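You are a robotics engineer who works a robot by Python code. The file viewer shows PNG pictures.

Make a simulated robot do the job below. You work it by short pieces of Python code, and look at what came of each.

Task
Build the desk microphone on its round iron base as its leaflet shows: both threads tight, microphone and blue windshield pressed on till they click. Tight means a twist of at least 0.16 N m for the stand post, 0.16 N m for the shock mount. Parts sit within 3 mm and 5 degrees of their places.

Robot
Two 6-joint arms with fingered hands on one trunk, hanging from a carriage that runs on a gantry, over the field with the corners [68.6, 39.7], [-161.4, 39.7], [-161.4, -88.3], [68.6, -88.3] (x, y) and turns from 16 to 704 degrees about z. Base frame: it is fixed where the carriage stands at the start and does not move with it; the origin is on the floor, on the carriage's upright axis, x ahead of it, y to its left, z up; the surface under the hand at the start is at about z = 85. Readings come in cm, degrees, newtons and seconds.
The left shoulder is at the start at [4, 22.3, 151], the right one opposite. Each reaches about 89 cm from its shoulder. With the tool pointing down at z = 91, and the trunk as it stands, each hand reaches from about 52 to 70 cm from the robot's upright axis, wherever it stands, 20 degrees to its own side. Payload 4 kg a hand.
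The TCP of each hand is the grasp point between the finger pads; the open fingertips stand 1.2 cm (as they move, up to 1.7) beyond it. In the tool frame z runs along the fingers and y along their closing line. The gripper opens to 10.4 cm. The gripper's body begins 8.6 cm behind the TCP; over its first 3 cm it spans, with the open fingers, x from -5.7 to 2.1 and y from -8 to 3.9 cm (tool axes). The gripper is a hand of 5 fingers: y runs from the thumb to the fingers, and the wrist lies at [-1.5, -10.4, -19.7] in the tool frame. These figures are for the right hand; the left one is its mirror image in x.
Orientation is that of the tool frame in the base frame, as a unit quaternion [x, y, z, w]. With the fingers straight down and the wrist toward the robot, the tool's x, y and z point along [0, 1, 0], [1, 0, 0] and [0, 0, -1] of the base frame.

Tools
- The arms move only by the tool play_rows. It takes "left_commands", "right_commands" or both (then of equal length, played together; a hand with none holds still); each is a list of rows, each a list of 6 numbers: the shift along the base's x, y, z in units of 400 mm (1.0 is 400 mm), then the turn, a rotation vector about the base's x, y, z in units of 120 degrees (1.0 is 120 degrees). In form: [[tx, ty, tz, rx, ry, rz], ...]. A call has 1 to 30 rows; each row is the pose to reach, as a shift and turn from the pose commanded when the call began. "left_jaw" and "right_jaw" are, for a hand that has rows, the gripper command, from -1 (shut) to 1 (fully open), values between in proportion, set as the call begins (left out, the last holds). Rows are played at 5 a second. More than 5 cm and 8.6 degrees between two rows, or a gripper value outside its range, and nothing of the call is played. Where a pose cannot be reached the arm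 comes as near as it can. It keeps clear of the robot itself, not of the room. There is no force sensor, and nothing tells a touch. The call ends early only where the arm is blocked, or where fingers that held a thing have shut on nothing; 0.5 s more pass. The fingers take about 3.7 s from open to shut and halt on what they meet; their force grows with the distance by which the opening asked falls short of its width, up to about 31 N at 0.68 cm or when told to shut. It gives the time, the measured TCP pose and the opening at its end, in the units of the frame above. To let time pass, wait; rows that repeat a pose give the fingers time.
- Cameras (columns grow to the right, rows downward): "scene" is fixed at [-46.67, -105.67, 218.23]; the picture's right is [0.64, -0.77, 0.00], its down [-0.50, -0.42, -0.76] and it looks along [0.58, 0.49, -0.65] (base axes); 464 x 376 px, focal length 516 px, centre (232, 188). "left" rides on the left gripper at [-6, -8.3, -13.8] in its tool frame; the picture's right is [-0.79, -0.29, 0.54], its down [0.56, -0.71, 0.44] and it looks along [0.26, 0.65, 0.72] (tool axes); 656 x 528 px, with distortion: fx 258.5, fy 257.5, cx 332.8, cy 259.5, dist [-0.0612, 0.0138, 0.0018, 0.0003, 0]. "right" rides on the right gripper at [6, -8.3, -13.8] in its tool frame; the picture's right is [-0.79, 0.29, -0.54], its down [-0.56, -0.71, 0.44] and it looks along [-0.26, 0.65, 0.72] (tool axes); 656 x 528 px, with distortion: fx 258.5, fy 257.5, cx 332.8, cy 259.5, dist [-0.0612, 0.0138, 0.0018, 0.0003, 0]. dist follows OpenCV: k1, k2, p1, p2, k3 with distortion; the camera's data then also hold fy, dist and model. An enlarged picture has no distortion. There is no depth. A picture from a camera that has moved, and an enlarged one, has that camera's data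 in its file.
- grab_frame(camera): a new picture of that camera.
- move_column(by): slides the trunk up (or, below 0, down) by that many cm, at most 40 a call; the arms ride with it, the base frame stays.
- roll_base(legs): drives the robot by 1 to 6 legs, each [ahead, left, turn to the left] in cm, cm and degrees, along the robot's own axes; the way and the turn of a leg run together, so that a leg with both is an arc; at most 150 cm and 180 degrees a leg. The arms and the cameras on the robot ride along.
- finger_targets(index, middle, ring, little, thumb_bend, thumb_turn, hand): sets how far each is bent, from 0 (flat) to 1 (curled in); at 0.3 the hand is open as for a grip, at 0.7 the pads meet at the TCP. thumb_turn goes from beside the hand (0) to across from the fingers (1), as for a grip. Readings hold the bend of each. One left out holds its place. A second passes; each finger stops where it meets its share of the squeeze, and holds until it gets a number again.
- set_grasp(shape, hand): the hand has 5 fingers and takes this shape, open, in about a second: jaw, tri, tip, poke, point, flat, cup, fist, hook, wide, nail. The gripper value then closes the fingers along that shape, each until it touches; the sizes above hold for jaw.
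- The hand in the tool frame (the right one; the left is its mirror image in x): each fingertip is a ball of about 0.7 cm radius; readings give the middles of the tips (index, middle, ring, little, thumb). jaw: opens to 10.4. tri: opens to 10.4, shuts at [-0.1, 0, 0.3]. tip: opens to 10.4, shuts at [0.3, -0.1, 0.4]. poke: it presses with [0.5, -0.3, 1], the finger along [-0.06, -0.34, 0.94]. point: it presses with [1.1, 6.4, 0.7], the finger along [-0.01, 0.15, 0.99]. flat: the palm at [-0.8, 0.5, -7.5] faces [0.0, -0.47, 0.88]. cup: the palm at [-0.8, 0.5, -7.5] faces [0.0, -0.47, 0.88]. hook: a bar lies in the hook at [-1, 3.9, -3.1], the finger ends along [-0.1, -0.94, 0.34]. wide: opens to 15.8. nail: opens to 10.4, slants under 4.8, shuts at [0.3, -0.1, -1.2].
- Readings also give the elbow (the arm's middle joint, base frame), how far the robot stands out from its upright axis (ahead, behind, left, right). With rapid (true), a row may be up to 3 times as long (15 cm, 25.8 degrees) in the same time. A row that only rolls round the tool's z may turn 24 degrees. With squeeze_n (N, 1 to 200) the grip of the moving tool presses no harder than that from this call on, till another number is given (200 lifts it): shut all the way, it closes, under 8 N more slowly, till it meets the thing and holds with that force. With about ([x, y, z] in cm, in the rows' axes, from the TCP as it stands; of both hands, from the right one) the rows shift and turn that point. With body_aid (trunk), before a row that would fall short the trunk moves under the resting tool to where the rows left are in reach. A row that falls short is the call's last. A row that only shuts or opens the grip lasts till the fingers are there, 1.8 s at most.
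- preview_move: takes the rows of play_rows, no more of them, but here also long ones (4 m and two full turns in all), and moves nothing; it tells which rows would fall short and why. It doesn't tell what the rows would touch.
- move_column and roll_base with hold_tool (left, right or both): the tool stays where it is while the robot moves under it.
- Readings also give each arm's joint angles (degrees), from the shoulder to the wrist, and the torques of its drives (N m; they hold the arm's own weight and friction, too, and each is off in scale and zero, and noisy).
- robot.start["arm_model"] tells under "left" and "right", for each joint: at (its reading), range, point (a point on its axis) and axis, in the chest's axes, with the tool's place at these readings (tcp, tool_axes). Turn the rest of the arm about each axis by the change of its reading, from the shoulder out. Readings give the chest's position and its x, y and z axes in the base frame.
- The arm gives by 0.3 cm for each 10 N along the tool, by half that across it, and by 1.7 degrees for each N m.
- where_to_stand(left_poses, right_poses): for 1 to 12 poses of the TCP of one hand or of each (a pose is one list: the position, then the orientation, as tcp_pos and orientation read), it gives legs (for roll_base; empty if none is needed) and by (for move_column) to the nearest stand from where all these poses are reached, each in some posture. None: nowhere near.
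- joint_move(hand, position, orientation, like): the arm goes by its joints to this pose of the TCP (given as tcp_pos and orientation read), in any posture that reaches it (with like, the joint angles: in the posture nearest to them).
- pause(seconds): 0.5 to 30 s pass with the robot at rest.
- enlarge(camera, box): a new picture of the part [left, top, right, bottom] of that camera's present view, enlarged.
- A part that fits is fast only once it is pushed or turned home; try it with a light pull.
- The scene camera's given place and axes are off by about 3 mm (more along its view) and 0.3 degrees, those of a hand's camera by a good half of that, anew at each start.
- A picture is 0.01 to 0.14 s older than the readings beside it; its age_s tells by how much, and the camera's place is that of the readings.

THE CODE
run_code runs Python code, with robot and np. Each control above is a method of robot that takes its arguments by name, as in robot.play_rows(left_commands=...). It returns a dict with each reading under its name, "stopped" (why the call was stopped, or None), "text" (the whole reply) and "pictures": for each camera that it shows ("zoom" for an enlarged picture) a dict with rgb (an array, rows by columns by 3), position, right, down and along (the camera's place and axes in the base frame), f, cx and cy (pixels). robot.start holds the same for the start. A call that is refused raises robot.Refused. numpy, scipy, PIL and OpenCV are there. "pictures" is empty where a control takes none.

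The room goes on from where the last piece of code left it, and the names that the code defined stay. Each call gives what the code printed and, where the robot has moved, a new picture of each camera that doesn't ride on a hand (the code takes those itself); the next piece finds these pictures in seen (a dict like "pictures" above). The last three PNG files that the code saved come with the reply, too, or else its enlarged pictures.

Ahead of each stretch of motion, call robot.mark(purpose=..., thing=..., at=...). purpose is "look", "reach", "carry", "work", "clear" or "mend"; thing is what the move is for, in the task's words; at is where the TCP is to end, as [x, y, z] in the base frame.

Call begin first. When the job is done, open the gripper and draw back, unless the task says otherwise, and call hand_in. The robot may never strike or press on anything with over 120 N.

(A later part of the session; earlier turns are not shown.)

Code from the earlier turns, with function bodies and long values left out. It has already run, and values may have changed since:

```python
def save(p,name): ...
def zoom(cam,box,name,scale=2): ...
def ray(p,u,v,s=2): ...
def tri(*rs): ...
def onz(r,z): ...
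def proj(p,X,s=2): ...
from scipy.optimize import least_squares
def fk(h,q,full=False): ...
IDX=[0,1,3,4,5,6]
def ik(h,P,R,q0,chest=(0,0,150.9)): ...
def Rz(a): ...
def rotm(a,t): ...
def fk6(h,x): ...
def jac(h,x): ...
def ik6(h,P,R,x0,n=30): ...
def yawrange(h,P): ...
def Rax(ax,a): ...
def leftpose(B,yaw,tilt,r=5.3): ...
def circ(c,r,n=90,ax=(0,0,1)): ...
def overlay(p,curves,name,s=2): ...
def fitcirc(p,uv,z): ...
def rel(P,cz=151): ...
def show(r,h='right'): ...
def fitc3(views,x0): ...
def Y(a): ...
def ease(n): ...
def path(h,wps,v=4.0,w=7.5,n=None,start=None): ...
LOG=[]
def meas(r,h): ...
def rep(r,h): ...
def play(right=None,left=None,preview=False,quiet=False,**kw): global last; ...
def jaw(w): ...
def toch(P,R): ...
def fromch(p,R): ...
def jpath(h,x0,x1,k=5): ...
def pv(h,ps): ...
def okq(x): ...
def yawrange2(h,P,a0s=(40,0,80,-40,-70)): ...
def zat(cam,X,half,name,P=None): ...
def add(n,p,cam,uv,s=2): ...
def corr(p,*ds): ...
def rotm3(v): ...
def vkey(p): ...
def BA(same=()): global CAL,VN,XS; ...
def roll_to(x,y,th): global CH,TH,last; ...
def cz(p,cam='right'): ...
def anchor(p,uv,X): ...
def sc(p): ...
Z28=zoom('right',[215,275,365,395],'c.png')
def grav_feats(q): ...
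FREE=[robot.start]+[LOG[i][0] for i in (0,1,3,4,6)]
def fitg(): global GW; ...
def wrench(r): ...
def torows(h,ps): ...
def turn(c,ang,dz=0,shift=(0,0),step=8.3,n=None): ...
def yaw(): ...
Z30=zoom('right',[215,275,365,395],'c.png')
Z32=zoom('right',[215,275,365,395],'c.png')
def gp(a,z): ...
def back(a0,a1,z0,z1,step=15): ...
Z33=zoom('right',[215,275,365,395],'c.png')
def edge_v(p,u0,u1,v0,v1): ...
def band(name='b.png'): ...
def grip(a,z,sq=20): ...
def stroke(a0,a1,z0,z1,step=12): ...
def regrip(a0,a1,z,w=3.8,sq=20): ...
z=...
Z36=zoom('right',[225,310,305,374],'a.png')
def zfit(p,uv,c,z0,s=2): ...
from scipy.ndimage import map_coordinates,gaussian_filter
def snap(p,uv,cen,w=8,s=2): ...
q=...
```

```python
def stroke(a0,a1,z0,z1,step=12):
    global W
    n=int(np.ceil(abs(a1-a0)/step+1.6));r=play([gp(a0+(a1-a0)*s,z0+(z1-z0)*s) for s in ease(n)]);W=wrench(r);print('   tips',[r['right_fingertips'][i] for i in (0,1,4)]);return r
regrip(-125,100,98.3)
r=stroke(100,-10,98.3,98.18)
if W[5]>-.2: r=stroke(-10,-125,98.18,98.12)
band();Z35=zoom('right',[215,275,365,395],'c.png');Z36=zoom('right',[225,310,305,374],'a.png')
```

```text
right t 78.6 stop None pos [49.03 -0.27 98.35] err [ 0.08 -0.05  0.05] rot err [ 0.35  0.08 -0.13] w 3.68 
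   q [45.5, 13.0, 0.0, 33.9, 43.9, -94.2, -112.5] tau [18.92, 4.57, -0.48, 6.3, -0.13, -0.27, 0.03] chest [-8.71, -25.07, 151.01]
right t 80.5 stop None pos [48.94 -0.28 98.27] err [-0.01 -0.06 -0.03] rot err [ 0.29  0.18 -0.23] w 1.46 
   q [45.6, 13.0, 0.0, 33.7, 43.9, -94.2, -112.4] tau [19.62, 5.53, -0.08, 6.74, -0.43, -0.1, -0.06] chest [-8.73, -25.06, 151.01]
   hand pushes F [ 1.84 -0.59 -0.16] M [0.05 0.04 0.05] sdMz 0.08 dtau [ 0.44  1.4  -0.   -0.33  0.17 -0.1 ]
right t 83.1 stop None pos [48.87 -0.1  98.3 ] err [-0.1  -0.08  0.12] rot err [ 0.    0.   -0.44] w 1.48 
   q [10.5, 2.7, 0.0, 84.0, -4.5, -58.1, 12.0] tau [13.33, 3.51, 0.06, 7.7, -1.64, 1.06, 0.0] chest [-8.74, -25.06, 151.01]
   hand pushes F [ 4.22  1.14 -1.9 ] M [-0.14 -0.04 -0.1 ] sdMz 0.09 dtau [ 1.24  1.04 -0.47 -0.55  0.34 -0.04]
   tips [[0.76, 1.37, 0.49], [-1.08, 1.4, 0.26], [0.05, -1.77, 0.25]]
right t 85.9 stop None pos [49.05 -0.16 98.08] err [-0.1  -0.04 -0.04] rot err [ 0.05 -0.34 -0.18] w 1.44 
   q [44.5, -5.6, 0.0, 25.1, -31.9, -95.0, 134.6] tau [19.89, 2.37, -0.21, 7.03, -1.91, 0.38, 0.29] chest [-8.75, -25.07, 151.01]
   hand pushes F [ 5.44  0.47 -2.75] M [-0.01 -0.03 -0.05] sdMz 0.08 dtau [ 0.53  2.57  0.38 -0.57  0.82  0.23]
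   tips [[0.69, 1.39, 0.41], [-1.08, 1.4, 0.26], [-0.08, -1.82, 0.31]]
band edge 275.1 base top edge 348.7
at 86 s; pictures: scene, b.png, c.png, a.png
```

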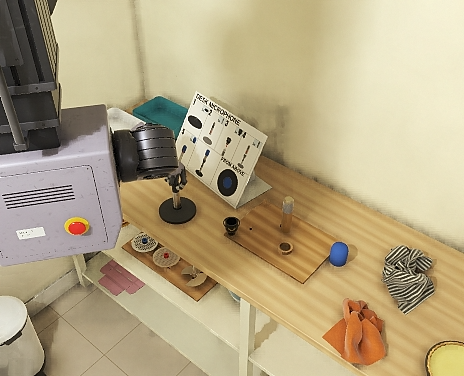

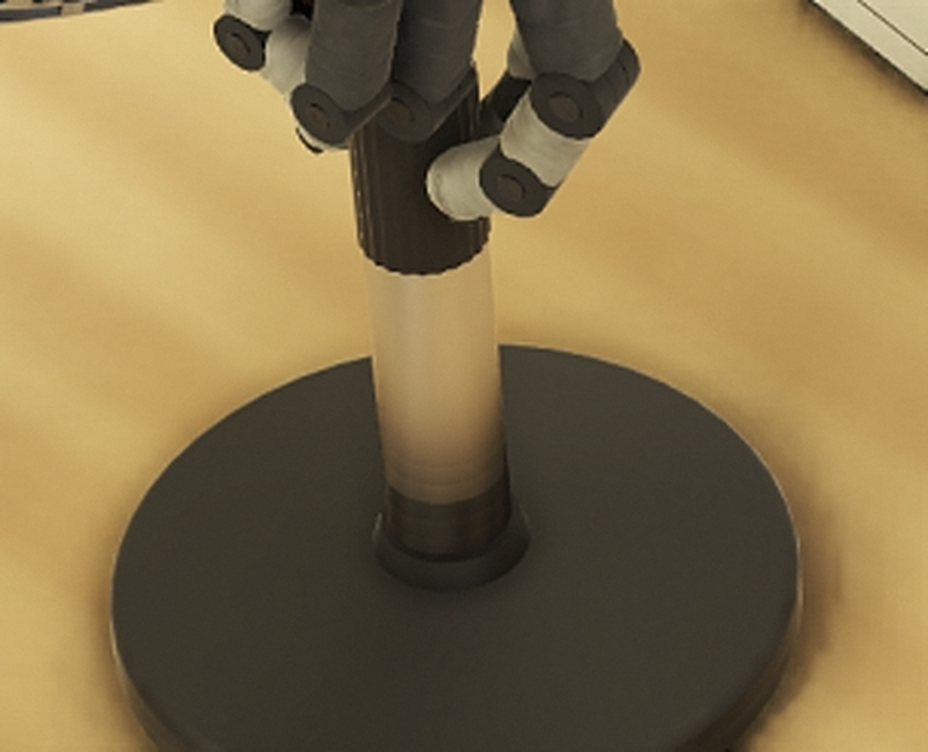

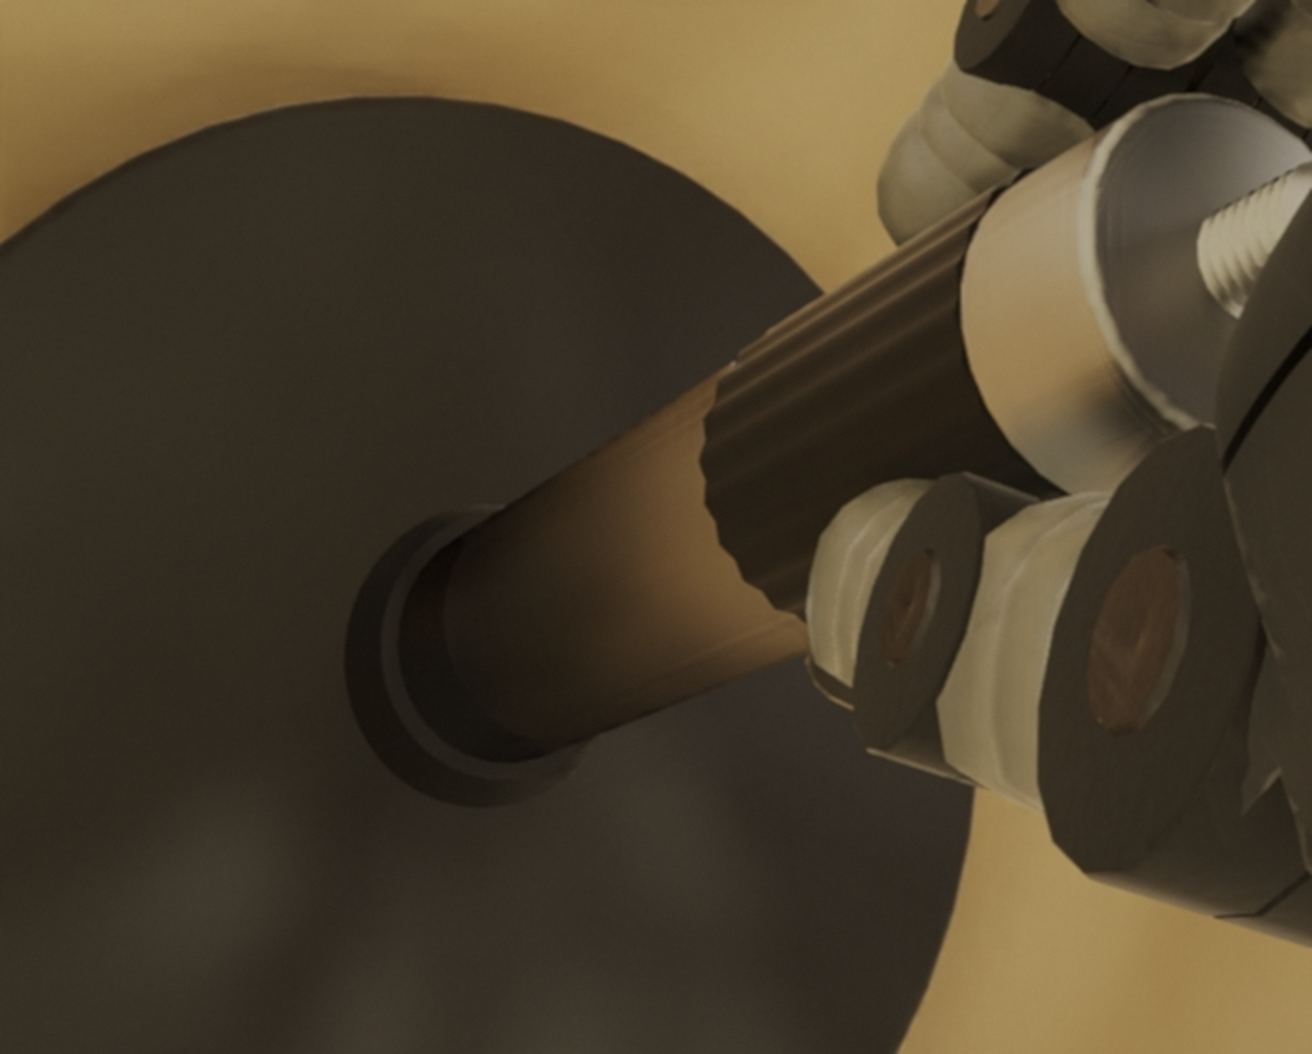

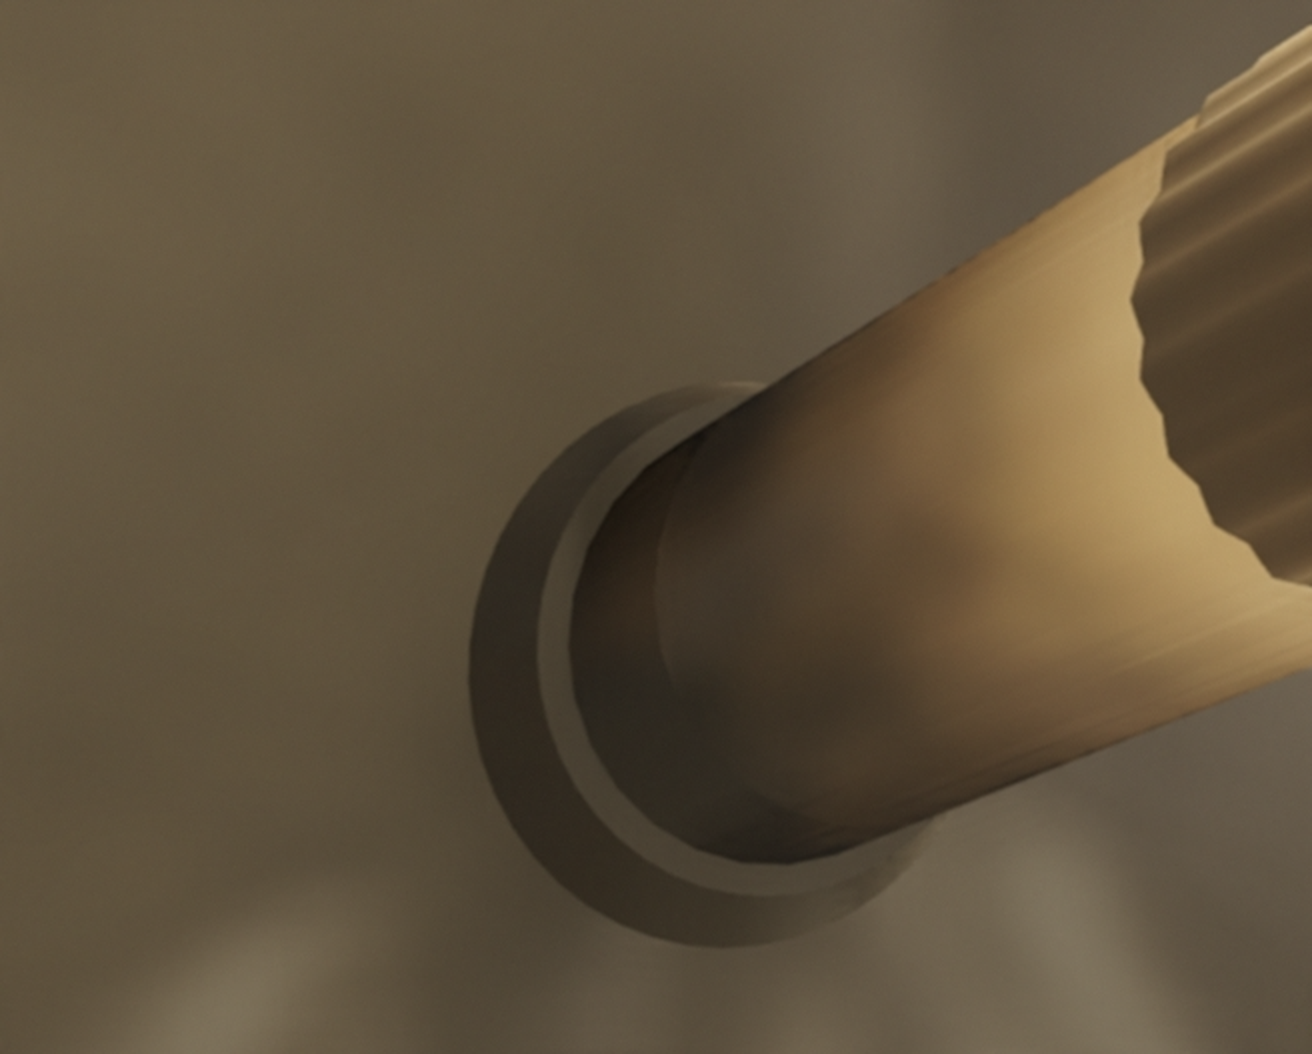

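```python
def profile(p,c,r,a0,a1,w=.3,n=600):
    g=gaussian_filter(np.asarray(p['rgb'],float)[...,0],.8);A=np.radians(np.linspace(a0,a1,n));t=np.linspace(r-w,r+w,121);out=[]
    for a in A:
        P=np.c_[c[0]+t*np.cos(a),c[1]+t*np.sin(a),np.full(len(t),c[2])];uv=proj(p,P,1)-.5
        if uv.min()<2 or uv[:,0].max()>g.shape[1]-3 or uv[:,1].max()>g.shape[0]-3:continue
        v=map_coordinates(g,[uv[:,1],uv[:,0]],order=1);d=np.gradient(v);k=d.argmax()
        if v[-1]-v[0]<25 or k<10 or k>110:continue
        i=np.arange(k-10,k+11);ww=np.maximum(d[i]-d[k]*.3,0);out.append((a,(t[i]*ww).sum()/ww.sum()))
    return np.array(out)
def harm(o,Ns):
    a,rr=o.T;rr=rr-np.polyval(np.polyfit(a-a.mean(),rr,4),a-a.mean());res=[]
    for N in Ns: z=(rr*np.exp(1j*N*a)).mean();res.append((round(2*abs(z),4),N,round(np.degrees(np.angle(z))/N,2)))
    return max(res)
def phases(Z,zband,Ns=(32,36,40,48,56,64),Nr=(20,24,28)):
    p=cz(Z);c=XS['boss'][:2];ac=np.degrees(np.arctan2(*(p['position'][:2]-c)[::-1]))
    print('   base',harm(profile(p,[*c,86.5],7.0,ac-140,ac-60),Ns),'ribs',harm(profile(p,[*c,zband],1.3,ac-60,ac+50),Nr))
for Z,zb in ((Z28,96.4),(Z30,96.35),(Z32,96.3),(Z33,96.3),(Z35,95.85)): phases(Z,zb)
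```

```text
base (np.float64(0.0062), 48, np.float64(-3.09)) ribs (np.float64(0.0159), 24, np.float64(-0.89))
   base (np.float64(0.0055), 48, np.float64(-3.09)) ribs (np.float64(0.0162), 24, np.float64(6.29))
   base (np.float64(0.006), 48, np.float64(-3.42)) ribs (np.float64(0.0156), 24, np.float64(5.98))
   base (np.float64(0.0056), 48, np.float64(-2.25)) ribs (np.float64(0.015), 28, np.float64(-5.12))
   base (np.float64(0.0058), 48, np.float64(3.69)) ribs (np.float64(0.0187), 24, np.float64(-3.31))
at 86 s; pictures: none, as the robot has not moved
```

```python
AX=np.array([48.98,-0.14])
regrip(-125,100,98.25);Z37=zoom('right',[215,275,365,395],'a.png');phases(Z37,95.85)
a=100;z=98.25
for a1,z1 in ((50,98.0),(20,97.95),(-10,97.95),(-40,97.93)):
    r=stroke(a,a1,z,z1,step=8);a,z=a1,z1;Z38=zoom('right',[215,275,365,395],'c.png');phases(Z38,95.8)
    if W[5]<-.17 or r['stopped']:break
print(a)
```

```text
right t 91.4 stop None pos [48.81 -0.27 98.22] err [-0.09 -0.04 -0.03] rot err [ 0.22 -0.14  0.03] w 3.7 
   q [45.0, 12.8, 0.0, 35.0, 43.5, -94.6, -112.2] tau [18.7, 3.67, -0.32, 7.35, -0.12, -0.28, 0.1] chest [-8.72, -25.08, 151.01]
right t 93.9 stop None pos [48.79 -0.26 98.21] err [-0.11 -0.03 -0.04] rot err [ 0.    0.   -0.07] w 1.61 
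   q [45.1, 12.8, 0.0, 34.7, 43.5, -94.5, -112.1] tau [20.47, 5.15, -0.12, 7.53, -0.33, -0.11, -0.02] chest [-8.72, -25.07, 151.01]
   hand pushes F [ 1.75 -0.02  1.62] M [0.01 0.   0.04] sdMz 0.08 dtau [ 1.38  1.06  0.71 -0.21  0.16 -0.07]
   base (np.float64(0.0067), 48, np.float64(-2.48)) ribs (np.float64(0.0168), 28, np.float64(2.86))
right t 95.8 stop None pos [48.84 -0.12 98.19] err [-0.02  0.02  0.19] rot err [0.3  0.38 0.07] w 1.5 
   q [20.0, 15.6, 0.0, 75.2, 45.6, -74.2, -56.8] tau [13.86, 5.84, -0.24, 7.44, -0.47, 0.73, -0.01] chest [-8.72, -25.07, 151.02]
   hand pushes F [ 1.57  1.07 -2.43] M [-0.   -0.04 -0.05] sdMz 0.09 dtau [-0.45  0.11 -0.34 -0.27  0.34 -0.06]
   tips [[0.71, 1.35, 0.46], [-0.92, 1.38, 0.39], [-0.03, -1.78, 0.32]]
   base (np.float64(0.0058), 48, np.float64(3.73)) ribs (np.float64(0.0176), 24, np.float64(-0.69))
right t 97.3 stop None pos [48.74 -0.09 98.19] err [-0.13 -0.01  0.24] rot err [0.26 0.19 0.08] w 1.41 
   q [12.4, 10.7, 0.0, 84.5, 24.9, -62.3, -23.6] tau [10.91, 5.56, -0.1, 6.4, -1.09, 0.8, -0.16] chest [-8.73, -25.06, 151.02]
   hand pushes F [ 3.56  0.86 -5.82] M [ 0.04 -0.02  0.08] sdMz 0.09 dtau [-1.66  0.98 -1.74 -0.42  0.12 -0.21]
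   tips [[0.71, 1.35, 0.46], [-0.92, 1.38, 0.39], [-0.03, -1.78, 0.32]]
   base (np.float64(0.0053), 48, np.float64(-3.07)) ribs (np.float64(0.0157), 28, np.float64(6.12))
right t 98.9 stop None pos [48.73  0.16 98.13] err [-0.19  0.19  0.18] rot err [0.51 0.03 0.33] w 1.39 
   q [10.3, 2.7, 0.0, 84.1, -3.8, -57.5, 11.2] tau [9.64, 4.94, -0.59, 6.38, -1.79, 0.44, -0.02] chest [-8.75, -25.02, 151.01]
   hand pushes F [ 4.63 -2.15 -5.19] M [ 0.04 -0.08 -0.17] sdMz 0.09 dtau [-2.4   2.51 -1.87 -0.71 -0.31 -0.08]
   tips [[0.74, 1.24, 0.48], [-0.99, 1.5, 0.41], [-0.47, -1.85, 0.24]]
   base (np.float64(0.0062), 48, np.float64(3.71)) ribs (np.float64(0.0186), 24, np.float64(-2.3))
right t 100.6 stop None pos [49.24  0.56 98.12] err [0.26 0.58 0.19] rot err [ 0.88 -0.55  0.01] w 1.08 
   q [13.5, -3.4, 0.0, 75.8, -29.9, -61.5, 48.2] tau [8.37, 3.25, -0.51, 6.04, -1.86, -1.47, -0.2] chest [-8.63, -25.03, 151.02]
   hand pushes F [-1.74 -8.97 -0.87] M [-0.06  0.03 -0.15] sdMz 0.09 dtau [-4.5   2.65 -2.06 -0.55 -2.03 -0.26]
   tips [[0.67, 0.52, 0.29], [-0.99, 1.24, 0.29], [1.0, -0.16, -0.08]]
   base (np.float64(0.0067), 48, np.float64(2.67)) ribs (np.float64(0.0157), 20, np.float64(-2.49))
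-40
at 101 s; pictures: scene, a.png, c.png
```

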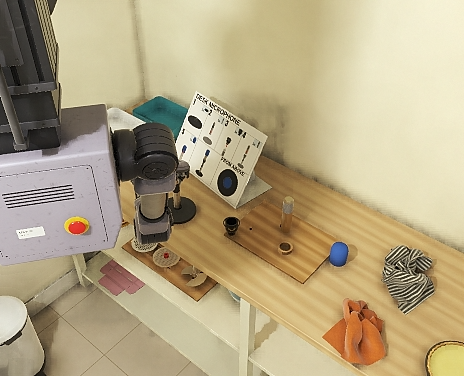

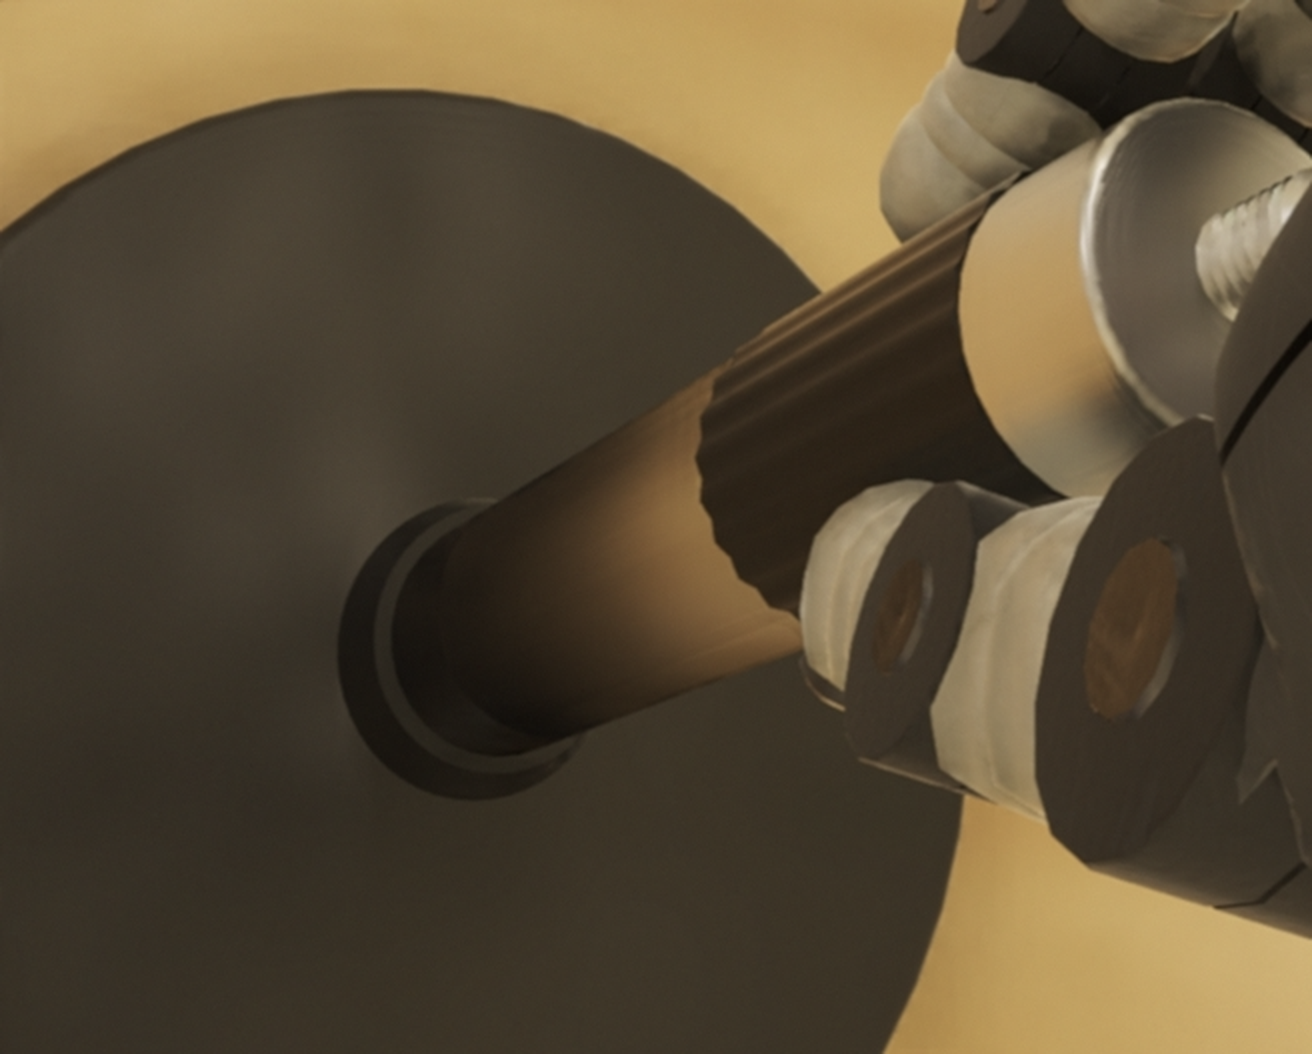

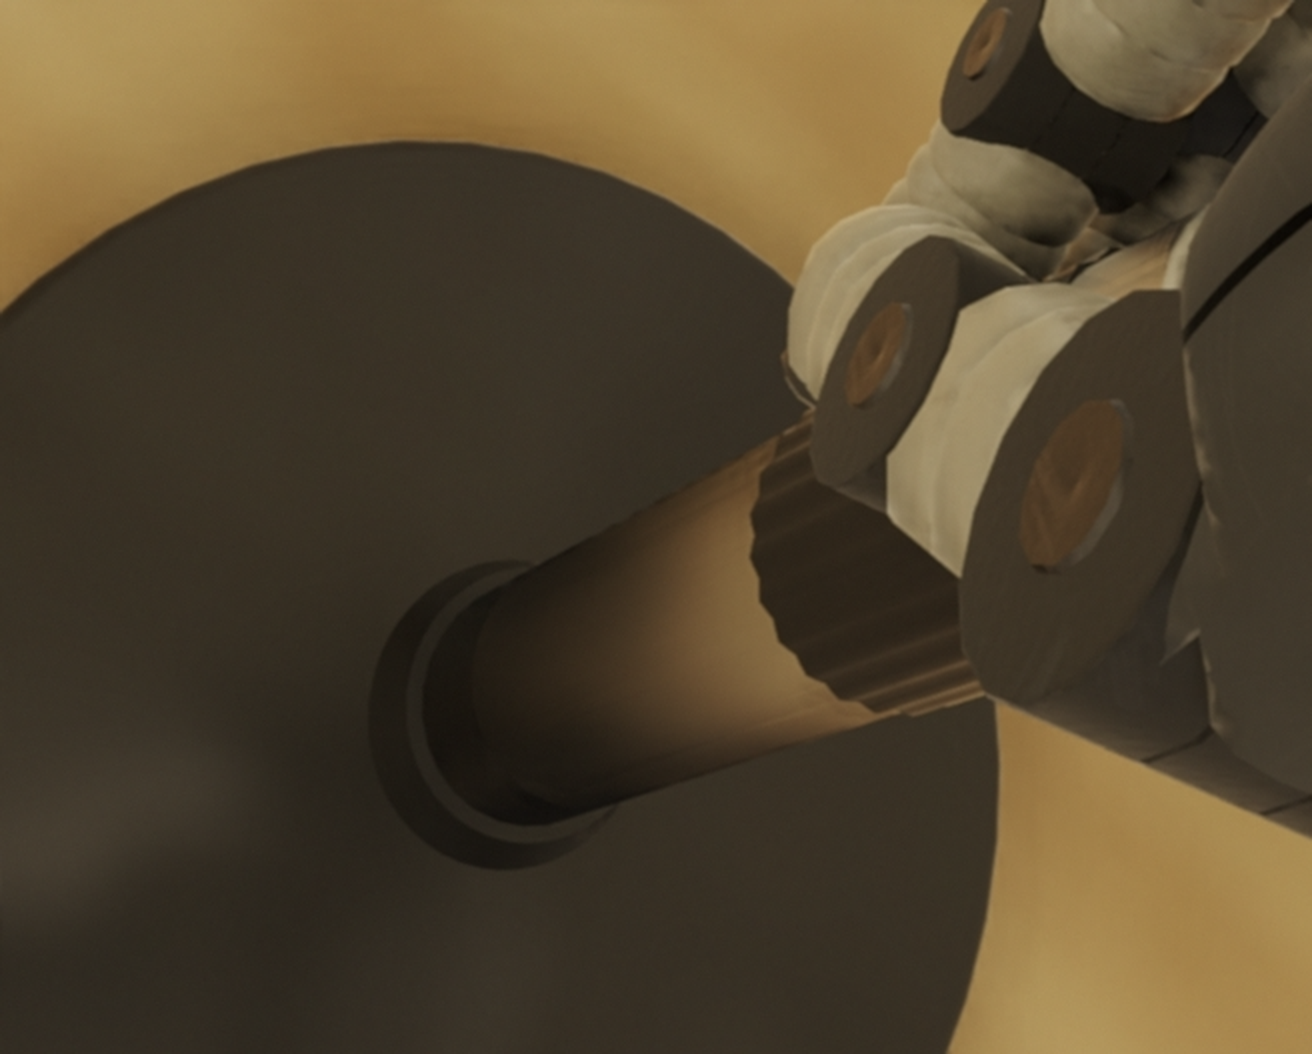

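```python
Zs=Z38
r=play([gp(-40,98.2)]*4,right_jaw=jaw(3.8));wrench(r);print(r['right_fingertips'],r['right_bend'])
Z39=zoom('right',[215,275,365,395],'c.png');phases(Z39,95.8);band();Z40=zoom('right',[225,310,305,374],'a.png')
```

```text
right t 102.6 stop None pos [49.03 -0.14 98.27] err [ 0.05 -0.12  0.07] rot err [ 0.34 -0.12 -0.15] w 3.86 
   q [12.9, -3.4, 0.0, 77.0, -29.6, -62.6, 47.6] tau [11.84, -0.3, -0.27, 7.94, -1.22, 0.45, 0.01] chest [-8.68, -25.19, 150.98]
   hand pushes F [-1.72 -0.2   0.17] M [ 0.01 -0.09  0.03] sdMz 0.09 dtau [-0.82 -0.91 -0.13  0.1  -0.09 -0.04]
[[0.85, 2.57, 0.41], [-1.02, 2.64, 0.42], [-2.7, -0.77, -5.64], [-4.12, -0.96, -6.18], [0.0, -2.67, 0.24]] [0.55, 0.55, 0.95, 0.96, 0.54, 1.0]
   base (np.float64(0.0052), 48, np.float64(3.74)) ribs (np.float64(0.0187), 24, np.float64(4.37))
band edge 278.1 base top edge 349.4
at 103 s; pictures: scene, c.png, b.png, a.png
```

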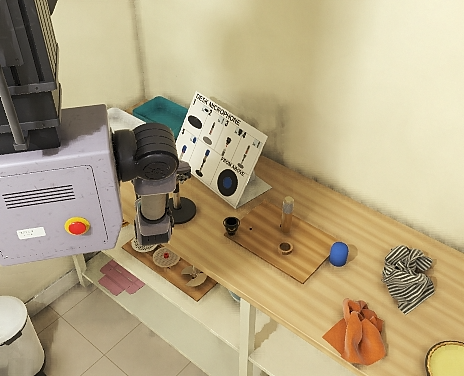

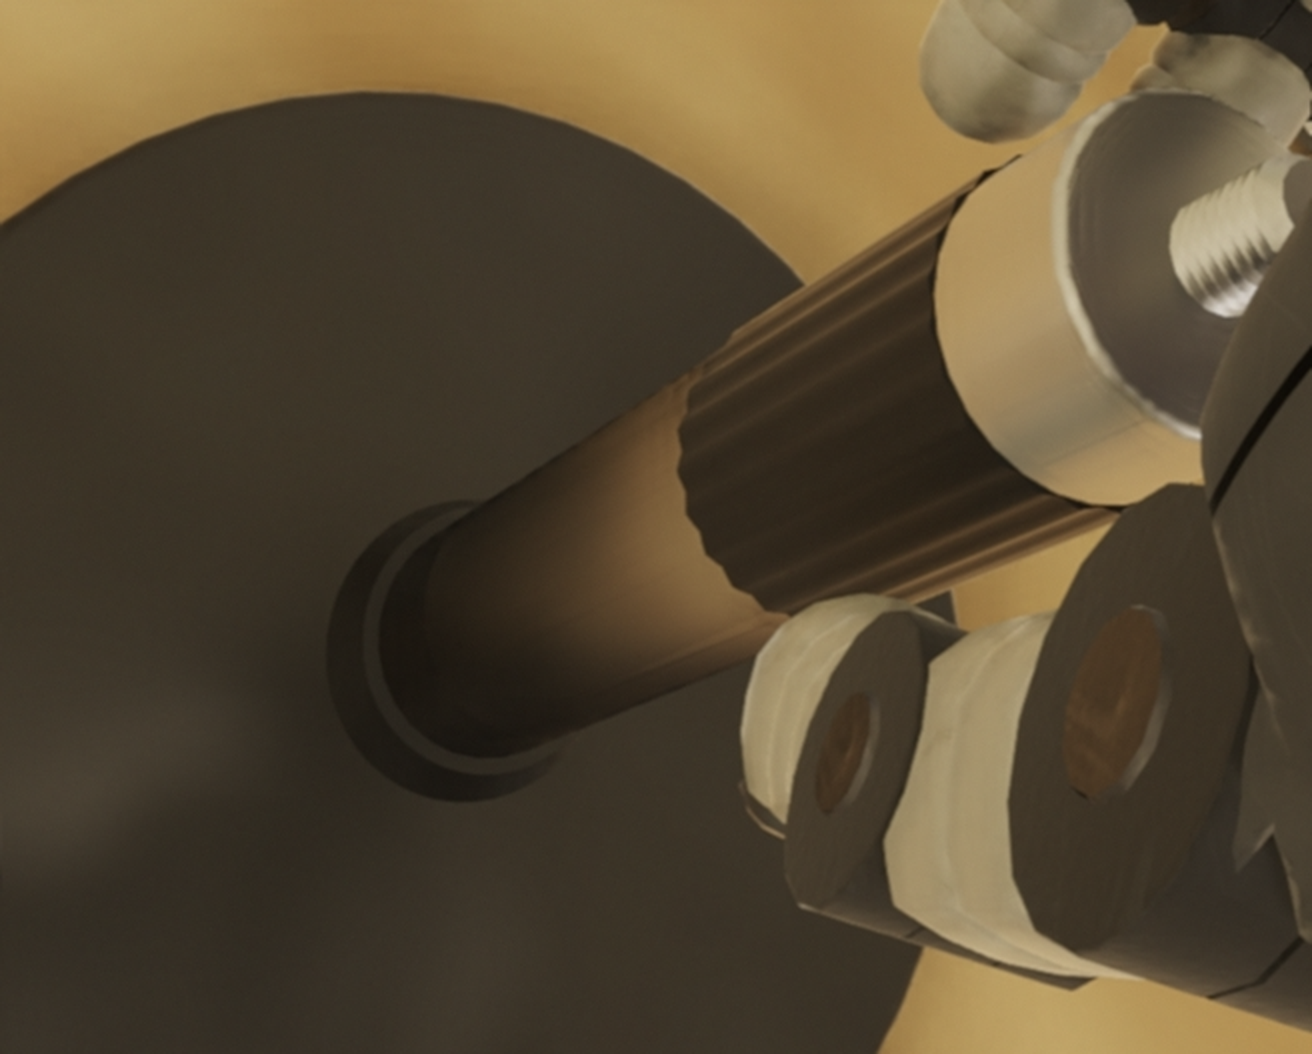

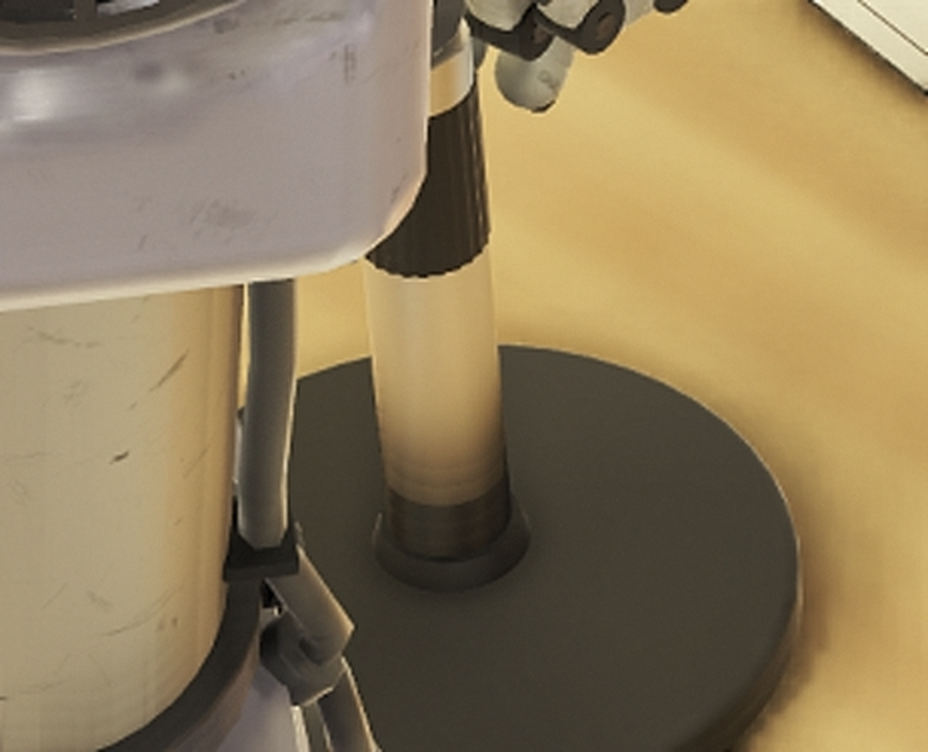

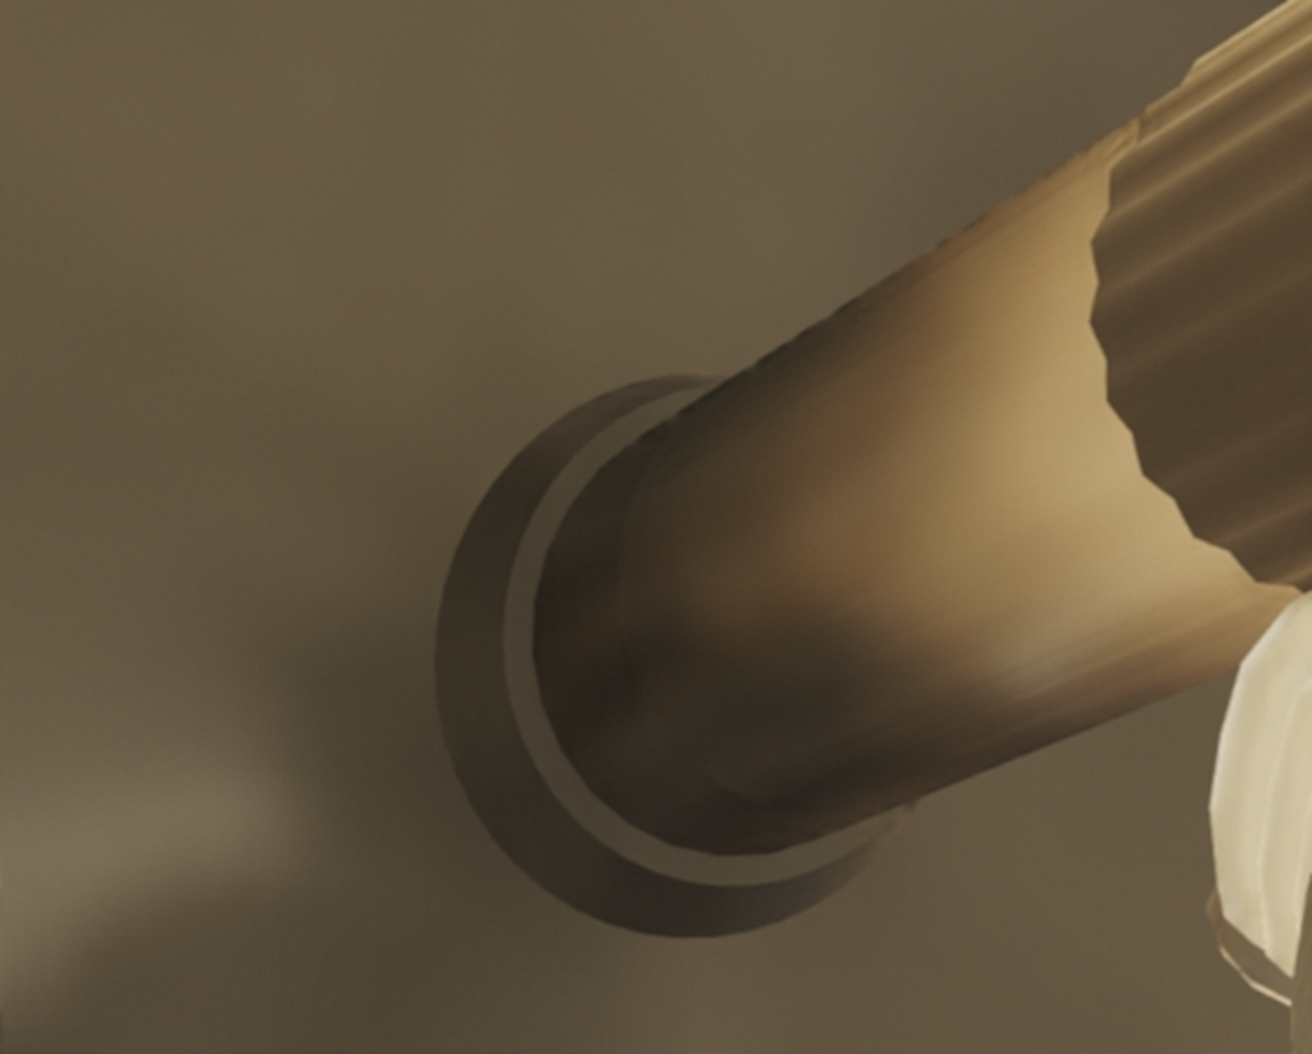

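```python
def avg(r,n=3):
    T=[r['right_joint torques']]+[robot.pause(seconds=.5)['right_joint torques'] for i in range(n)]
    print('   sd',np.std(T,0,ddof=1)[IDX]);q=dict(r);q['right_joint torques']=np.mean(T,0);return q
r=play([gp(-40,98.2)]*4,right_jaw=-1,squeeze_n=31);wrench(r);print([r['right_fingertips'][i] for i in (0,1,4)]);r0=r
Z41=zoom('right',[215,275,365,395],'a.png')
r=stroke(-40,-52,98.2,98.05,step=4);r1=avg(r);wrench(r1)
Z42=zoom('right',[215,275,365,395],'c.png');phases(Z41,95.8);phases(Z42,95.8)
```

```text
right t 104.9 stop None pos [48.93 -0.13 98.17] err [-0.05 -0.11 -0.03] rot err [ 0.27 -0.21 -0.15] w 1.52 
   q [12.9, -3.4, 0.0, 76.9, -29.7, -62.4, 47.8] tau [12.42, 0.37, -0.16, 7.86, -1.19, 0.67, 0.01] chest [-8.68, -25.19, 150.98]
   hand pushes F [ 0.27  0.64 -0.99] M [ 0.01 -0.02  0.09] sdMz 0.09 dtau [-0.25 -0.24 -0.22  0.13  0.13 -0.05]
[[0.65, 1.54, 0.36], [-0.97, 1.37, 0.26], [-0.03, -1.68, 0.27]]
right t 106.4 stop None pos [48.94  0.01 98.12] err [-0.07  0.03  0.07] rot err [ 0.16 -0.32  0.4 ] w 1.28 
   q [15.3, -5.1, 0.0, 72.4, -36.7, -66.7, 60.7] tau [10.63, 0.32, -0.01, 6.95, -1.07, -0.07, 0.07] chest [-8.66, -25.17, 150.98]
   hand pushes F [-0.49 -1.67 -2.72] M [ 0.09 -0.03 -0.06] sdMz 0.09 dtau [-2.63  0.28 -1.    0.3  -0.48  0.02]
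   tips [[0.69, 1.25, 0.41], [-0.92, 1.41, 0.4], [-0.43, -1.68, 0.18]]
   sd [0.15 0.33 0.11 0.04 0.01 0.07]
   hand pushes F [-0.2  -1.48 -3.03] M [ 0.08 -0.02 -0.12] sdMz 0.09 dtau [-2.53  0.34 -1.1   0.32 -0.49  0.06]
   base (np.float64(0.006), 48, np.float64(-3.7)) ribs (np.float64(0.0181), 24, np.float64(0.1))
   base (np.float64(0.0054), 48, np.float64(-3.27)) ribs (np.float64(0.0179), 24, np.float64(0.58))
at 108 s; pictures: scene, a.png, c.png
```

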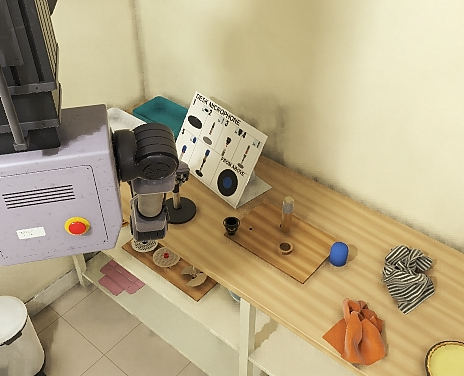

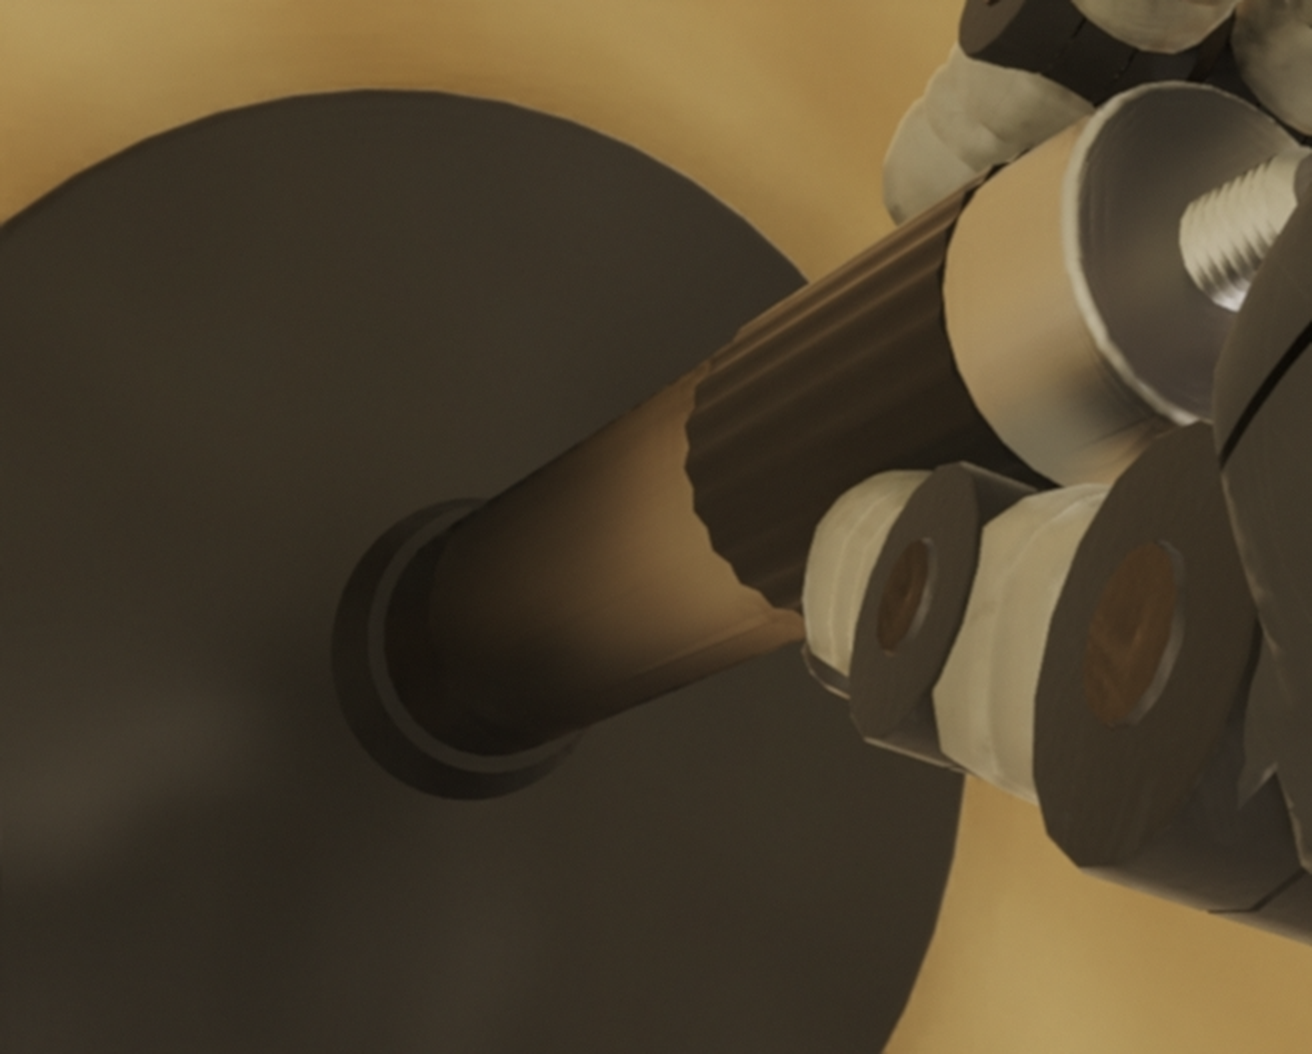

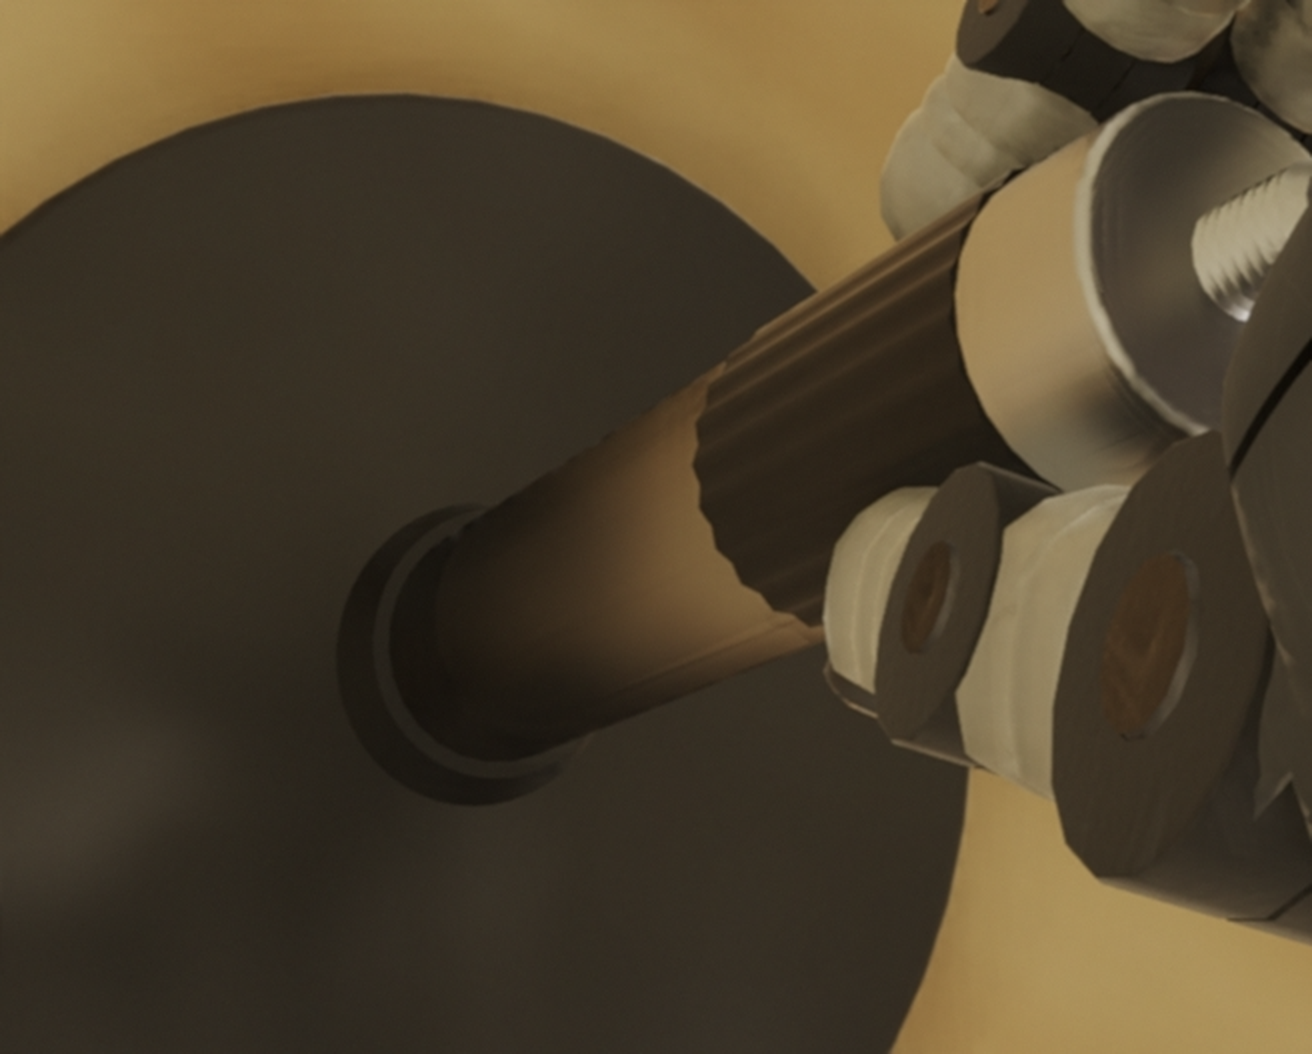

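```python
ps=[]
for s in ease(4):
    OFF=np.array([-0.12+.12*s,-0.03,0]);ps.append(gp(-52-9*s,98.05-.05*s))
r=play(ps);print([r['right_fingertips'][i] for i in (0,1,4)]);r2=avg(r);wrench(r2)
Z43=zoom('right',[215,275,365,395],'c.png');phases(Z43,95.8)
```

```text
right t 109.0 stop None pos [48.98  0.01 98.1 ] err [-0.03  0.15  0.1 ] rot err [ 0.29 -0.51  0.88] w 1.28 
   q [17.4, -6.0, 0.0, 68.8, -40.5, -70.4, 69.8] tau [10.85, 0.54, -0.12, 5.49, -0.98, -0.74, 0.29] chest [-8.67, -25.14, 150.99]
[[0.7, 1.29, 0.48], [-0.92, 1.41, 0.4], [-0.2, -1.71, 0.27]]
   sd [0.28 0.28 0.39 0.06 0.06 0.01]
   hand pushes F [ 0.49 -2.48 -4.84] M [-0.02 -0.02 -0.47] sdMz 0.09 dtau [-3.31  0.97 -2.13  0.38 -0.96  0.24]
   base (np.float64(0.0057), 48, np.float64(-1.75)) ribs (np.float64(0.015), 28, np.float64(5.01))
at 110 s; pictures: scene, c.png
```

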